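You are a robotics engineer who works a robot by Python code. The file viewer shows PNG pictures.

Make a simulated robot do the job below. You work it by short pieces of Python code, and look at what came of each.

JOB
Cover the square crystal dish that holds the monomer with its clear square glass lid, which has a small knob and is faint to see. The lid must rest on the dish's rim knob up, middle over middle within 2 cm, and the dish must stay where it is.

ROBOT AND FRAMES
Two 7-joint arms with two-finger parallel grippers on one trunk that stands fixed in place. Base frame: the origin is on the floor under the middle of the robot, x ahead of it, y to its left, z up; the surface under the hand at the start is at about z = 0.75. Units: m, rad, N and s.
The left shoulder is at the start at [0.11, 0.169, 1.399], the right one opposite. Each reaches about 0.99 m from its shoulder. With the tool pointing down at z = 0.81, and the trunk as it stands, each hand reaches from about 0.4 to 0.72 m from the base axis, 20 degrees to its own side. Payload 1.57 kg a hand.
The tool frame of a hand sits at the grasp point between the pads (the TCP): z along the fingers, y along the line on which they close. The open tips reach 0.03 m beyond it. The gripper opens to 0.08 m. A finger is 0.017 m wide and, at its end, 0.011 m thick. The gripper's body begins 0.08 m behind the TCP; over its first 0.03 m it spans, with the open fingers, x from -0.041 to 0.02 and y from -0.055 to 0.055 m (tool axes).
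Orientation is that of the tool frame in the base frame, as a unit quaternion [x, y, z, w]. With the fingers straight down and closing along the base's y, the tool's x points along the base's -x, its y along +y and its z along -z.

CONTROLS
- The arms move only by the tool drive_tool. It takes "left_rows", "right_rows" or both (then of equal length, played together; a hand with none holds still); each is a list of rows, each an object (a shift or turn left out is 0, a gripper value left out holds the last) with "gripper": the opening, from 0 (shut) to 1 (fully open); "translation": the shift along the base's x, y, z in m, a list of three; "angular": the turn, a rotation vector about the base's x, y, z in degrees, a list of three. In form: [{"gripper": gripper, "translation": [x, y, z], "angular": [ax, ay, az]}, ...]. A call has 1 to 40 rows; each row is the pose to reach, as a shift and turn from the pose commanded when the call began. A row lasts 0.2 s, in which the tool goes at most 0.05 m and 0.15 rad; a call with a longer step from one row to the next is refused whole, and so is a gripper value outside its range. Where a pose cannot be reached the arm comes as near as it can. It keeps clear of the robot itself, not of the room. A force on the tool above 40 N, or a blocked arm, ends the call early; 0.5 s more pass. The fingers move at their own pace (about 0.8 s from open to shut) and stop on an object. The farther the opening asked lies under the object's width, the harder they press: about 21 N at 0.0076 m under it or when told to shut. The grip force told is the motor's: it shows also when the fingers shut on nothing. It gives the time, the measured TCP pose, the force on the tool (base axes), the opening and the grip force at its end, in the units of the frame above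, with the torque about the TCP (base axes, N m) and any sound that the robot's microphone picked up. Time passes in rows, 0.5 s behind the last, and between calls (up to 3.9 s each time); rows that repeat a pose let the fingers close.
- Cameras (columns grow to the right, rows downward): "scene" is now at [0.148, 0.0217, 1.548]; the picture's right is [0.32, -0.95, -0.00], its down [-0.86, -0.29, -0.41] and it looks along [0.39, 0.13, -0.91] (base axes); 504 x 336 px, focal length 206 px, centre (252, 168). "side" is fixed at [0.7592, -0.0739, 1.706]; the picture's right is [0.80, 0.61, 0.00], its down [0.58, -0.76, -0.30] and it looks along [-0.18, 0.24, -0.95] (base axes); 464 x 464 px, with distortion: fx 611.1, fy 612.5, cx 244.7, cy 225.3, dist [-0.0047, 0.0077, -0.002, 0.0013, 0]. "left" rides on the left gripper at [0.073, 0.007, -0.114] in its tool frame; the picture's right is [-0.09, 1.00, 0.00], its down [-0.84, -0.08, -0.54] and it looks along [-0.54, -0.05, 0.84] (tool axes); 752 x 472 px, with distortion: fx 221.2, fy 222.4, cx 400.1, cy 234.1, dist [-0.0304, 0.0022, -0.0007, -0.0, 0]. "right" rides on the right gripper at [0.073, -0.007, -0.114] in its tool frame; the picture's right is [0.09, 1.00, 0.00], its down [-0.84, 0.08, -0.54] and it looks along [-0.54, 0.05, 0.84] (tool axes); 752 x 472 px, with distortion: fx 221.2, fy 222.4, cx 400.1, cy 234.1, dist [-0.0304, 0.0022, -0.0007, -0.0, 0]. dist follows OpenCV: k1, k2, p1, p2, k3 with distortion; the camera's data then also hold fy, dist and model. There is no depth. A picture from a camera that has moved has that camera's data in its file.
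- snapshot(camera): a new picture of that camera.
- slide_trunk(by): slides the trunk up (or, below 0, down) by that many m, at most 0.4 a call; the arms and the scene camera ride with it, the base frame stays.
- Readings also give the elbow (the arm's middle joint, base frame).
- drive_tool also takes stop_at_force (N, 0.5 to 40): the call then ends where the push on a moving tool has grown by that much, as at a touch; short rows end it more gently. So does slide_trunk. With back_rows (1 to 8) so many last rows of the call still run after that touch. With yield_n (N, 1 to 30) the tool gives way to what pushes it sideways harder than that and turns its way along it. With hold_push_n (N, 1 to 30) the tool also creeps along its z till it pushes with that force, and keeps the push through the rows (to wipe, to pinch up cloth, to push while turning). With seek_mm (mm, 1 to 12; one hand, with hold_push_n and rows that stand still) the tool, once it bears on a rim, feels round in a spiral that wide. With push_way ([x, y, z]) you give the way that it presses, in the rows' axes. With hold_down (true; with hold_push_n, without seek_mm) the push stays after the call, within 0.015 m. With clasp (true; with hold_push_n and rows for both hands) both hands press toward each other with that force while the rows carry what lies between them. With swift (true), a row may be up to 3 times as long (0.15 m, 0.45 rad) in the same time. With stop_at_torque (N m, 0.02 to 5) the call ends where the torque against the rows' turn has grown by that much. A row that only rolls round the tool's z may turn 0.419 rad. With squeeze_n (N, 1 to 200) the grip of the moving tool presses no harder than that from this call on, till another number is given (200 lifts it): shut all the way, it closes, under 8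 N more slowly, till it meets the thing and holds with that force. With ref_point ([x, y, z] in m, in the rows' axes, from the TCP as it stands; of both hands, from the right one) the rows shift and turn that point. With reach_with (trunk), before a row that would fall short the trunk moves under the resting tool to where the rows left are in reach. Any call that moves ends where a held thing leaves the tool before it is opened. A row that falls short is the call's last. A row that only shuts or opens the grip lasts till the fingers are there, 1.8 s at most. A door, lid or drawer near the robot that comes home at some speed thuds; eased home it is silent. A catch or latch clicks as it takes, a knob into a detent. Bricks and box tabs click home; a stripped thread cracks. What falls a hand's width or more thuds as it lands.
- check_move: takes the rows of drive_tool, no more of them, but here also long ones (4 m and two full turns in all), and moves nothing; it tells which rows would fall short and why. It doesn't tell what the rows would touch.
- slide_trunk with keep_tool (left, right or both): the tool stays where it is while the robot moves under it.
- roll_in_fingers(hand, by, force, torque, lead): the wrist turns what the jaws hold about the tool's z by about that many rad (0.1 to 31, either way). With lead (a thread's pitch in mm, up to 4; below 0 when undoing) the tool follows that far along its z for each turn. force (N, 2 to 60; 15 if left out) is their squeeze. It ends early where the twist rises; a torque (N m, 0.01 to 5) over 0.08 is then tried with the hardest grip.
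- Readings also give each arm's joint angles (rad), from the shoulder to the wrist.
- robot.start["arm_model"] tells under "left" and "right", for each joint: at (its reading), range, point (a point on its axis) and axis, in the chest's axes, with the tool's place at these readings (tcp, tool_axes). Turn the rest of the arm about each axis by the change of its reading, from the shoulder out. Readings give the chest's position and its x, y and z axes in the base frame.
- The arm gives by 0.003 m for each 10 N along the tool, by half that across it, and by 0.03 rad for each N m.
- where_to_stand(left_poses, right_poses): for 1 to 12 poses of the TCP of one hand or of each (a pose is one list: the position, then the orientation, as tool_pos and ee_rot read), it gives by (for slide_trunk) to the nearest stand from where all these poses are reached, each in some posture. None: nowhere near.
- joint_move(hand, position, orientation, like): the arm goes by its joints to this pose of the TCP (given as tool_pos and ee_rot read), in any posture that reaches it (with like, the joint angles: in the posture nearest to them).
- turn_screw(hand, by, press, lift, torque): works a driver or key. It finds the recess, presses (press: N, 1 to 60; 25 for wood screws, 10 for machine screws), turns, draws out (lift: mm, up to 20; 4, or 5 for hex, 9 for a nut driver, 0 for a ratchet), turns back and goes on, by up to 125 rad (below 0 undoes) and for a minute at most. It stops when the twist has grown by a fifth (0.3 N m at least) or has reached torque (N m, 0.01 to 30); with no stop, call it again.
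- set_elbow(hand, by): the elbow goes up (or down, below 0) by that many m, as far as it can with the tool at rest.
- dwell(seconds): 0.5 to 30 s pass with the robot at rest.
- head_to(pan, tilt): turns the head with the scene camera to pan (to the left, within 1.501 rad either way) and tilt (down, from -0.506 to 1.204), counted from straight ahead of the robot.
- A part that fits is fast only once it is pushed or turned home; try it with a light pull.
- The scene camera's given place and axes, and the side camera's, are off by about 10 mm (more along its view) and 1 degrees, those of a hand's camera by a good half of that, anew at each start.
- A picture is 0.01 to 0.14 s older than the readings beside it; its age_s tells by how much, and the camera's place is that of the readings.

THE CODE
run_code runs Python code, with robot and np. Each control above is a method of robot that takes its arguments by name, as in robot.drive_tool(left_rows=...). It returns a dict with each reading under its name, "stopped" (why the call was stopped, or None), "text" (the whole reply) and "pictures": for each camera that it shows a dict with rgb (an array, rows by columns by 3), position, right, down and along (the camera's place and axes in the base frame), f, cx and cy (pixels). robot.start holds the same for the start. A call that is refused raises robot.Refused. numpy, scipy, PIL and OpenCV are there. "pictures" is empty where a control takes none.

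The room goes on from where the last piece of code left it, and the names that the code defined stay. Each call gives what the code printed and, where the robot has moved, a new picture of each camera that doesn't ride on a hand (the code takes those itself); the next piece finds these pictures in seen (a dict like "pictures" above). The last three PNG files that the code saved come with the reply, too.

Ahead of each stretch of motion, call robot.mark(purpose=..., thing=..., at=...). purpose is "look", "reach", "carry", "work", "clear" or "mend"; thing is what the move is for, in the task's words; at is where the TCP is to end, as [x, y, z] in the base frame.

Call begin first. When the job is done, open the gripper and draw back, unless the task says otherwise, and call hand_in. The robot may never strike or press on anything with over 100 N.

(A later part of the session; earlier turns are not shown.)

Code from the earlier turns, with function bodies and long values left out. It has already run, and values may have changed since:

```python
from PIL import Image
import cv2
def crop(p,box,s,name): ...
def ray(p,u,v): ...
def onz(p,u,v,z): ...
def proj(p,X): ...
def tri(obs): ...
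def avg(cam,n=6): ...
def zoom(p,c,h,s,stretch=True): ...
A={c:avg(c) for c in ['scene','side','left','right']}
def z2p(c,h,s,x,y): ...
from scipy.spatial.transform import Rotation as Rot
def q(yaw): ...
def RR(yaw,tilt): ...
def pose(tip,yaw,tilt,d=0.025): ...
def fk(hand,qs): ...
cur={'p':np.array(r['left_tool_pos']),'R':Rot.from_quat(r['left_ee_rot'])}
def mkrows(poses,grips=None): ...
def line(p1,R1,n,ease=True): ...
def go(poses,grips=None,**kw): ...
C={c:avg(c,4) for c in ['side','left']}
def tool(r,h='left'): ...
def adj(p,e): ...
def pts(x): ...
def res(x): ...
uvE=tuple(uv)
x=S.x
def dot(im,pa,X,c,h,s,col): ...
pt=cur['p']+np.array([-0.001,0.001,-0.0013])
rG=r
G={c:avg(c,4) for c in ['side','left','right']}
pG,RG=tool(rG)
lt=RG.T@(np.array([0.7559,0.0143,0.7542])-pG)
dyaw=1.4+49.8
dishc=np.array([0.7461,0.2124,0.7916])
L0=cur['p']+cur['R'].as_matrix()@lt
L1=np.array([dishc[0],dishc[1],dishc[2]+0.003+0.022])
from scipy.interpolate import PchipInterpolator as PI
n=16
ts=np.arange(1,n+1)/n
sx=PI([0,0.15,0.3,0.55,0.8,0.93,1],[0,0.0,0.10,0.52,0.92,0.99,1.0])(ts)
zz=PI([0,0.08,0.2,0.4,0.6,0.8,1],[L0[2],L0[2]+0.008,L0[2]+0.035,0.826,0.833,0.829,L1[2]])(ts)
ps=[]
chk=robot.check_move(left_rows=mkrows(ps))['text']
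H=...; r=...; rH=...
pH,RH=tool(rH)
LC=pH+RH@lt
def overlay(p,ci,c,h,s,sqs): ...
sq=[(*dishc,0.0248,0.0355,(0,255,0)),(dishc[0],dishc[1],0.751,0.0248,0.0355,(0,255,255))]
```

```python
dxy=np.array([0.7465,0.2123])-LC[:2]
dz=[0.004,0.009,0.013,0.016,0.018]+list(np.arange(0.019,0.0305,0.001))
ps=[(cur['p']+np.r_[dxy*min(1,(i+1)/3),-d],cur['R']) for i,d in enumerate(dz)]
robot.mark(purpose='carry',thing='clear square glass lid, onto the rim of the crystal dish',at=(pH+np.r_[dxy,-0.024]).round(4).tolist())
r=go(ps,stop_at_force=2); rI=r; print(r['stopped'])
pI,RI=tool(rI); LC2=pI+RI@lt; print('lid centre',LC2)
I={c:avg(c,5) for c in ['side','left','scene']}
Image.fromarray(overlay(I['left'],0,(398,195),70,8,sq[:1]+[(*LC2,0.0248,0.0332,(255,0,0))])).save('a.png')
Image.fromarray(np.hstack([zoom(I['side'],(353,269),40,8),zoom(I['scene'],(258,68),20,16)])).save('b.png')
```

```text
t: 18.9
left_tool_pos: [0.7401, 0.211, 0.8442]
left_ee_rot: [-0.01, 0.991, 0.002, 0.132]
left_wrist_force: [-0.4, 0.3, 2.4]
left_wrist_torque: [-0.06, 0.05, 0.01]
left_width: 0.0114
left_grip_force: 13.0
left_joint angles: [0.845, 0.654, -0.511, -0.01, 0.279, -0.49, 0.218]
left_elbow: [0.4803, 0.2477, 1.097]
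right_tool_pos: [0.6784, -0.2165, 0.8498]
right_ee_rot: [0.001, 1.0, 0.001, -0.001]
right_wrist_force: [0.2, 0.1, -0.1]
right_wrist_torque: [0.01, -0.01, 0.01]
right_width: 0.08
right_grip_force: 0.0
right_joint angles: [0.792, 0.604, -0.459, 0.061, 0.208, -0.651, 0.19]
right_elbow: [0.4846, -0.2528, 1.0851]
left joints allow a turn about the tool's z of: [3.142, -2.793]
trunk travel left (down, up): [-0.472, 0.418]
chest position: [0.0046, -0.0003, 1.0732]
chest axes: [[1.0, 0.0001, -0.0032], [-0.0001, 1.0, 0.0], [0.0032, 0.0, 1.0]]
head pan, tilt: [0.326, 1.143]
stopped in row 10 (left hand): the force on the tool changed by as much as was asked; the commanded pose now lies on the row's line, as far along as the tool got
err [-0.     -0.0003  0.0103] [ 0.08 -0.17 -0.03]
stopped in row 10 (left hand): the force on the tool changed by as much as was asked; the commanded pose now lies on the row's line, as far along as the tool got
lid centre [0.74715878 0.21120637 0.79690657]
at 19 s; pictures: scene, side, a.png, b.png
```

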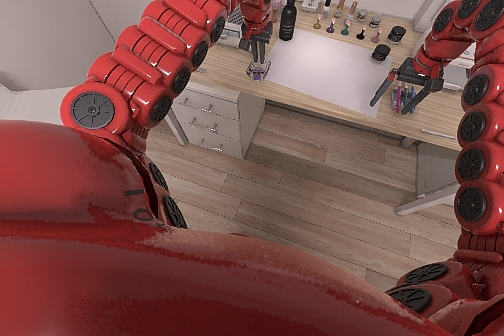

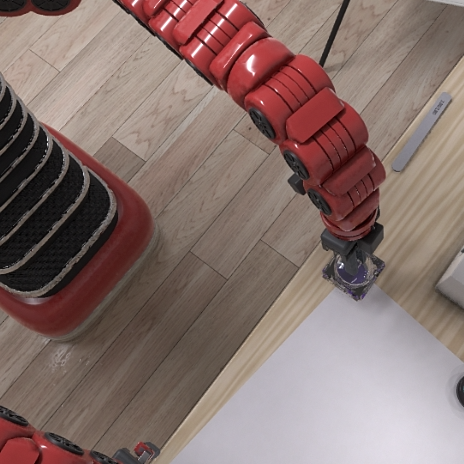

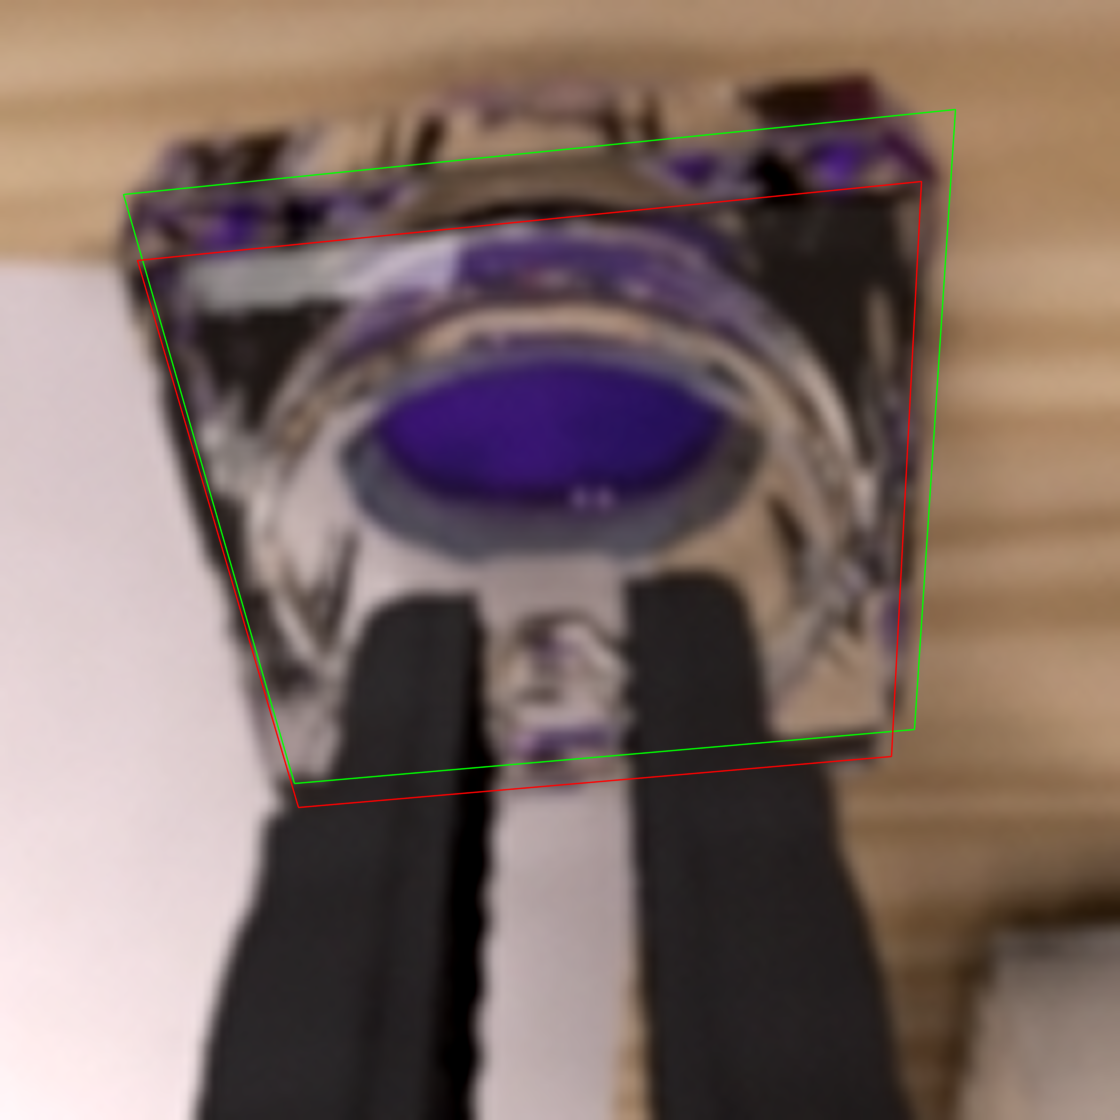

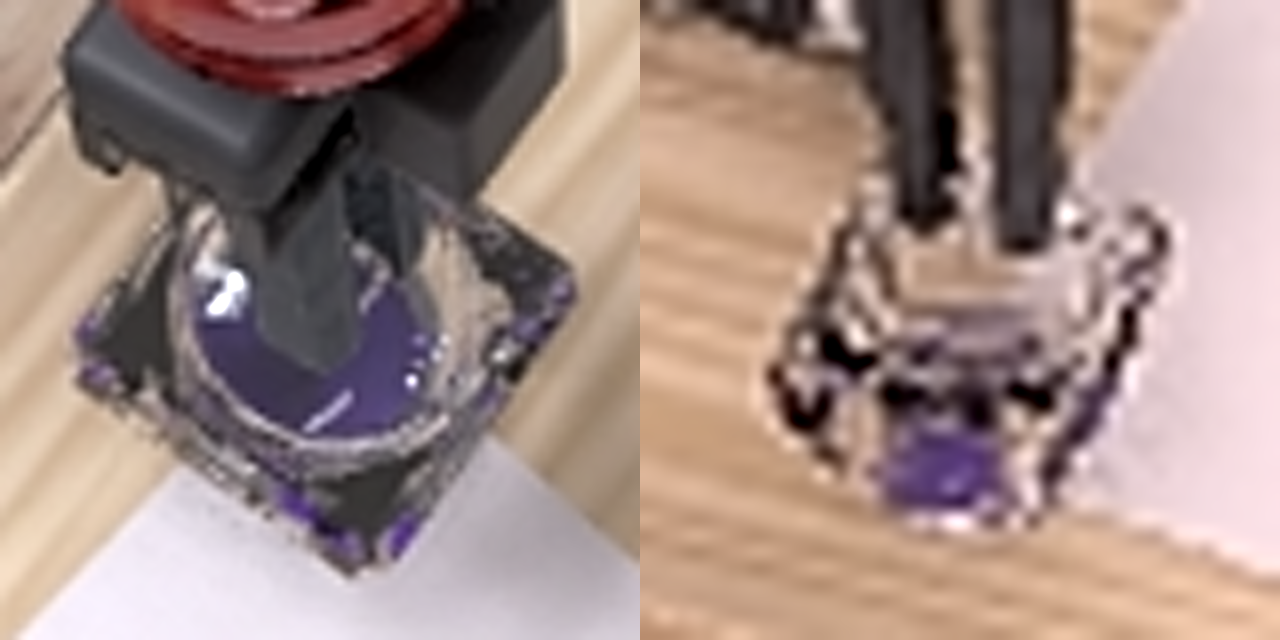

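```python
cur['p']=pI.copy()
p0=cur['p'].copy(); Rc=cur['R']
sh=[[0,0,0],[-0.001,0,0.005],[-0.005,0,0.018],[-0.013,0.001,0.036],[-0.026,0.003,0.053],[-0.042,0.006,0.064],[-0.054,0.009,0.069],[-0.06,0.01,0.07]]
ps=[(p0+np.array(s),Rc) for s in sh]; gr=[0.4,0.45,0.6,0.8,1,1,1,1]
chk=robot.check_move(left_rows=mkrows(ps,gr))['text']; print(chk)
if 'every row' in chk:
    robot.mark(purpose='clear',thing='clear square glass lid on the dish',at=ps[-1][0].round(4).tolist())
    r=go(ps,gr); rJ=r
    J={c:avg(c,5) for c in ['side','left','scene','right']}
    uvJ=tuple(proj(J['left'],dishc)[0].round().astype(int))
    Image.fromarray(zoom(J['left'],uvJ,50,11)).save('a.png')
    Image.fromarray(np.vstack([np.hstack([zoom(A['side'],(353,269),40,8),zoom(J['side'],(353,269),40,8)]),np.hstack([zoom(J['right'],(712,270),40,8),zoom(J['scene'],(258,68),20,16)])])).save('b.png')
```

```text
every row is in reach
t: 21.3
left_tool_pos: [0.6791, 0.2209, 0.9146]
left_ee_rot: [-0.01, 0.992, 0.003, 0.13]
left_wrist_force: [0.6, -0.2, 0.5]
left_wrist_torque: [0.0, 0.0, -0.01]
left_width: 0.0801
left_grip_force: 0.0
left_joint angles: [1.143, 0.627, -0.648, 0.131, 0.257, -0.635, 0.316]
left_elbow: [0.4334, 0.2747, 1.1015]
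right_tool_pos: [0.6793, -0.217, 0.8501]
right_ee_rot: [0.001, 1.0, 0.001, -0.001]
right_wrist_force: [1.1, -0.8, -1.0]
right_wrist_torque: [0.0, -0.02, -0.01]
right_width: 0.08
right_grip_force: 0.1
right_joint angles: [0.791, 0.604, -0.457, 0.061, 0.208, -0.651, 0.19]
right_elbow: [0.4846, -0.2528, 1.0851]
left joints allow a turn about the tool's z of: [3.142, -2.618]
trunk travel left (down, up): [-0.472, 0.418]
chest position: [0.0047, -0.0002, 1.0732]
chest axes: [[1.0, 0.0, -0.0034], [0.0, 1.0, -0.0001], [0.0034, 0.0001, 1.0]]
head pan, tilt: [0.326, 1.143]
err [-0.001  -0.0001  0.0004] [ 0.19  0.07 -0.02]
at 21 s; pictures: scene, side, a.png, b.png
```

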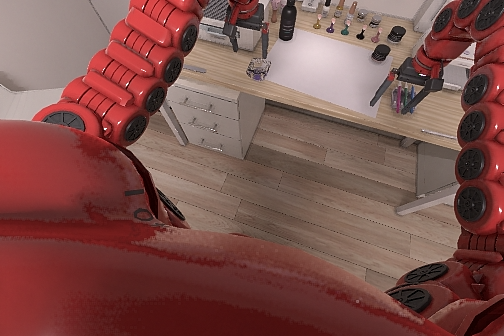

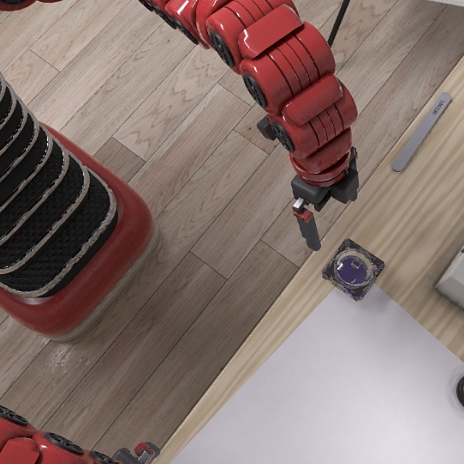

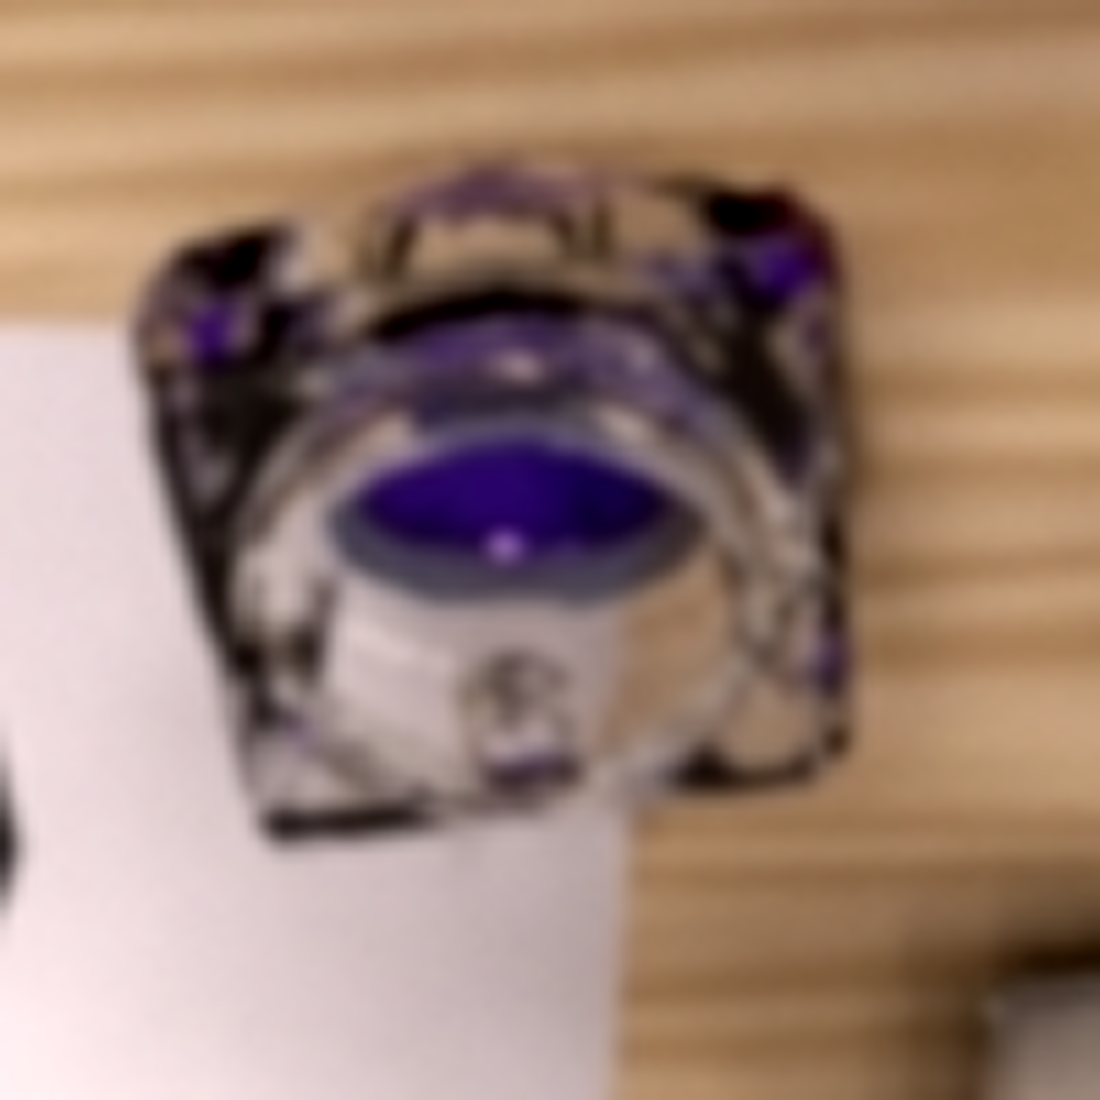

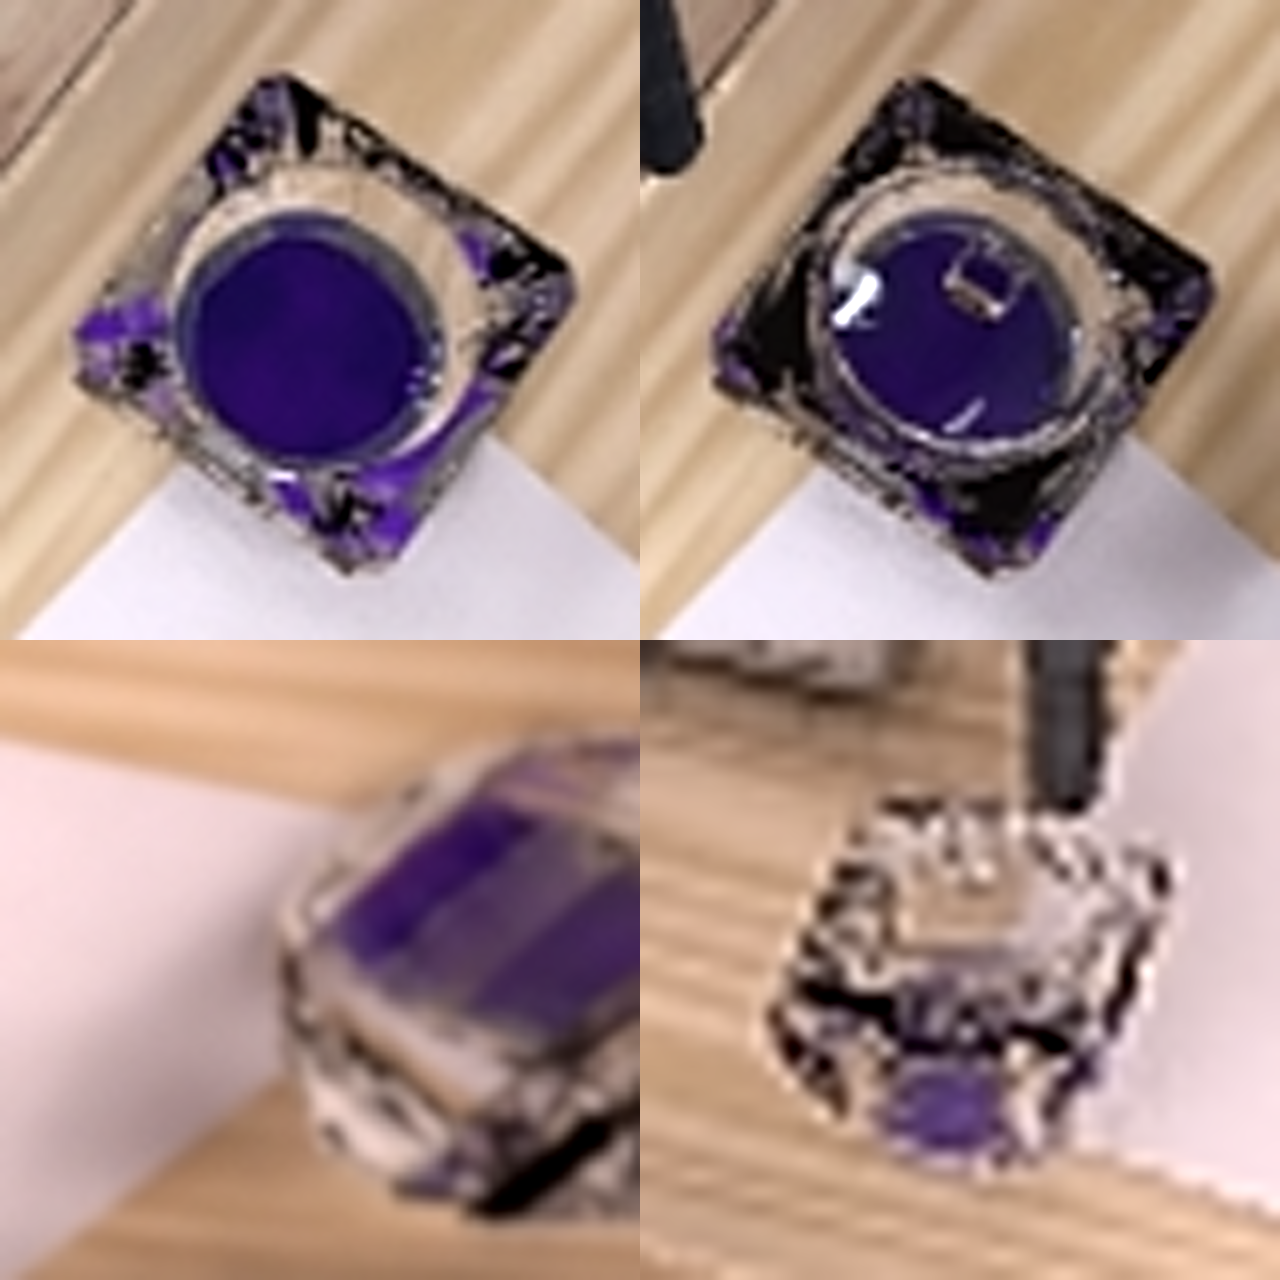

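```python
X,e=tri([(adj(J['side'],x[12:18]),*z2p((353,269),40,8,348,278)),(adj(J['left'],x[:6]),*z2p(uvJ,50,11,527,745))])
print('knob top',X.round(4),e,'off dish middle (mm)',((X[:2]-dishc[:2])*1000).round(1),'expected top z',0.7787+0.0427)
```

```text
knob top [0.7462 0.2108 0.8213] [array([ 0.2, -0.1]), array([-0.3, -0.2])] off dish middle (mm) [ 0.1 -1.6] expected top z 0.8213999999999999
at 21 s; pictures: none, as the robot has not moved
```

Request:
hand_in()

```text
Handed in.
```

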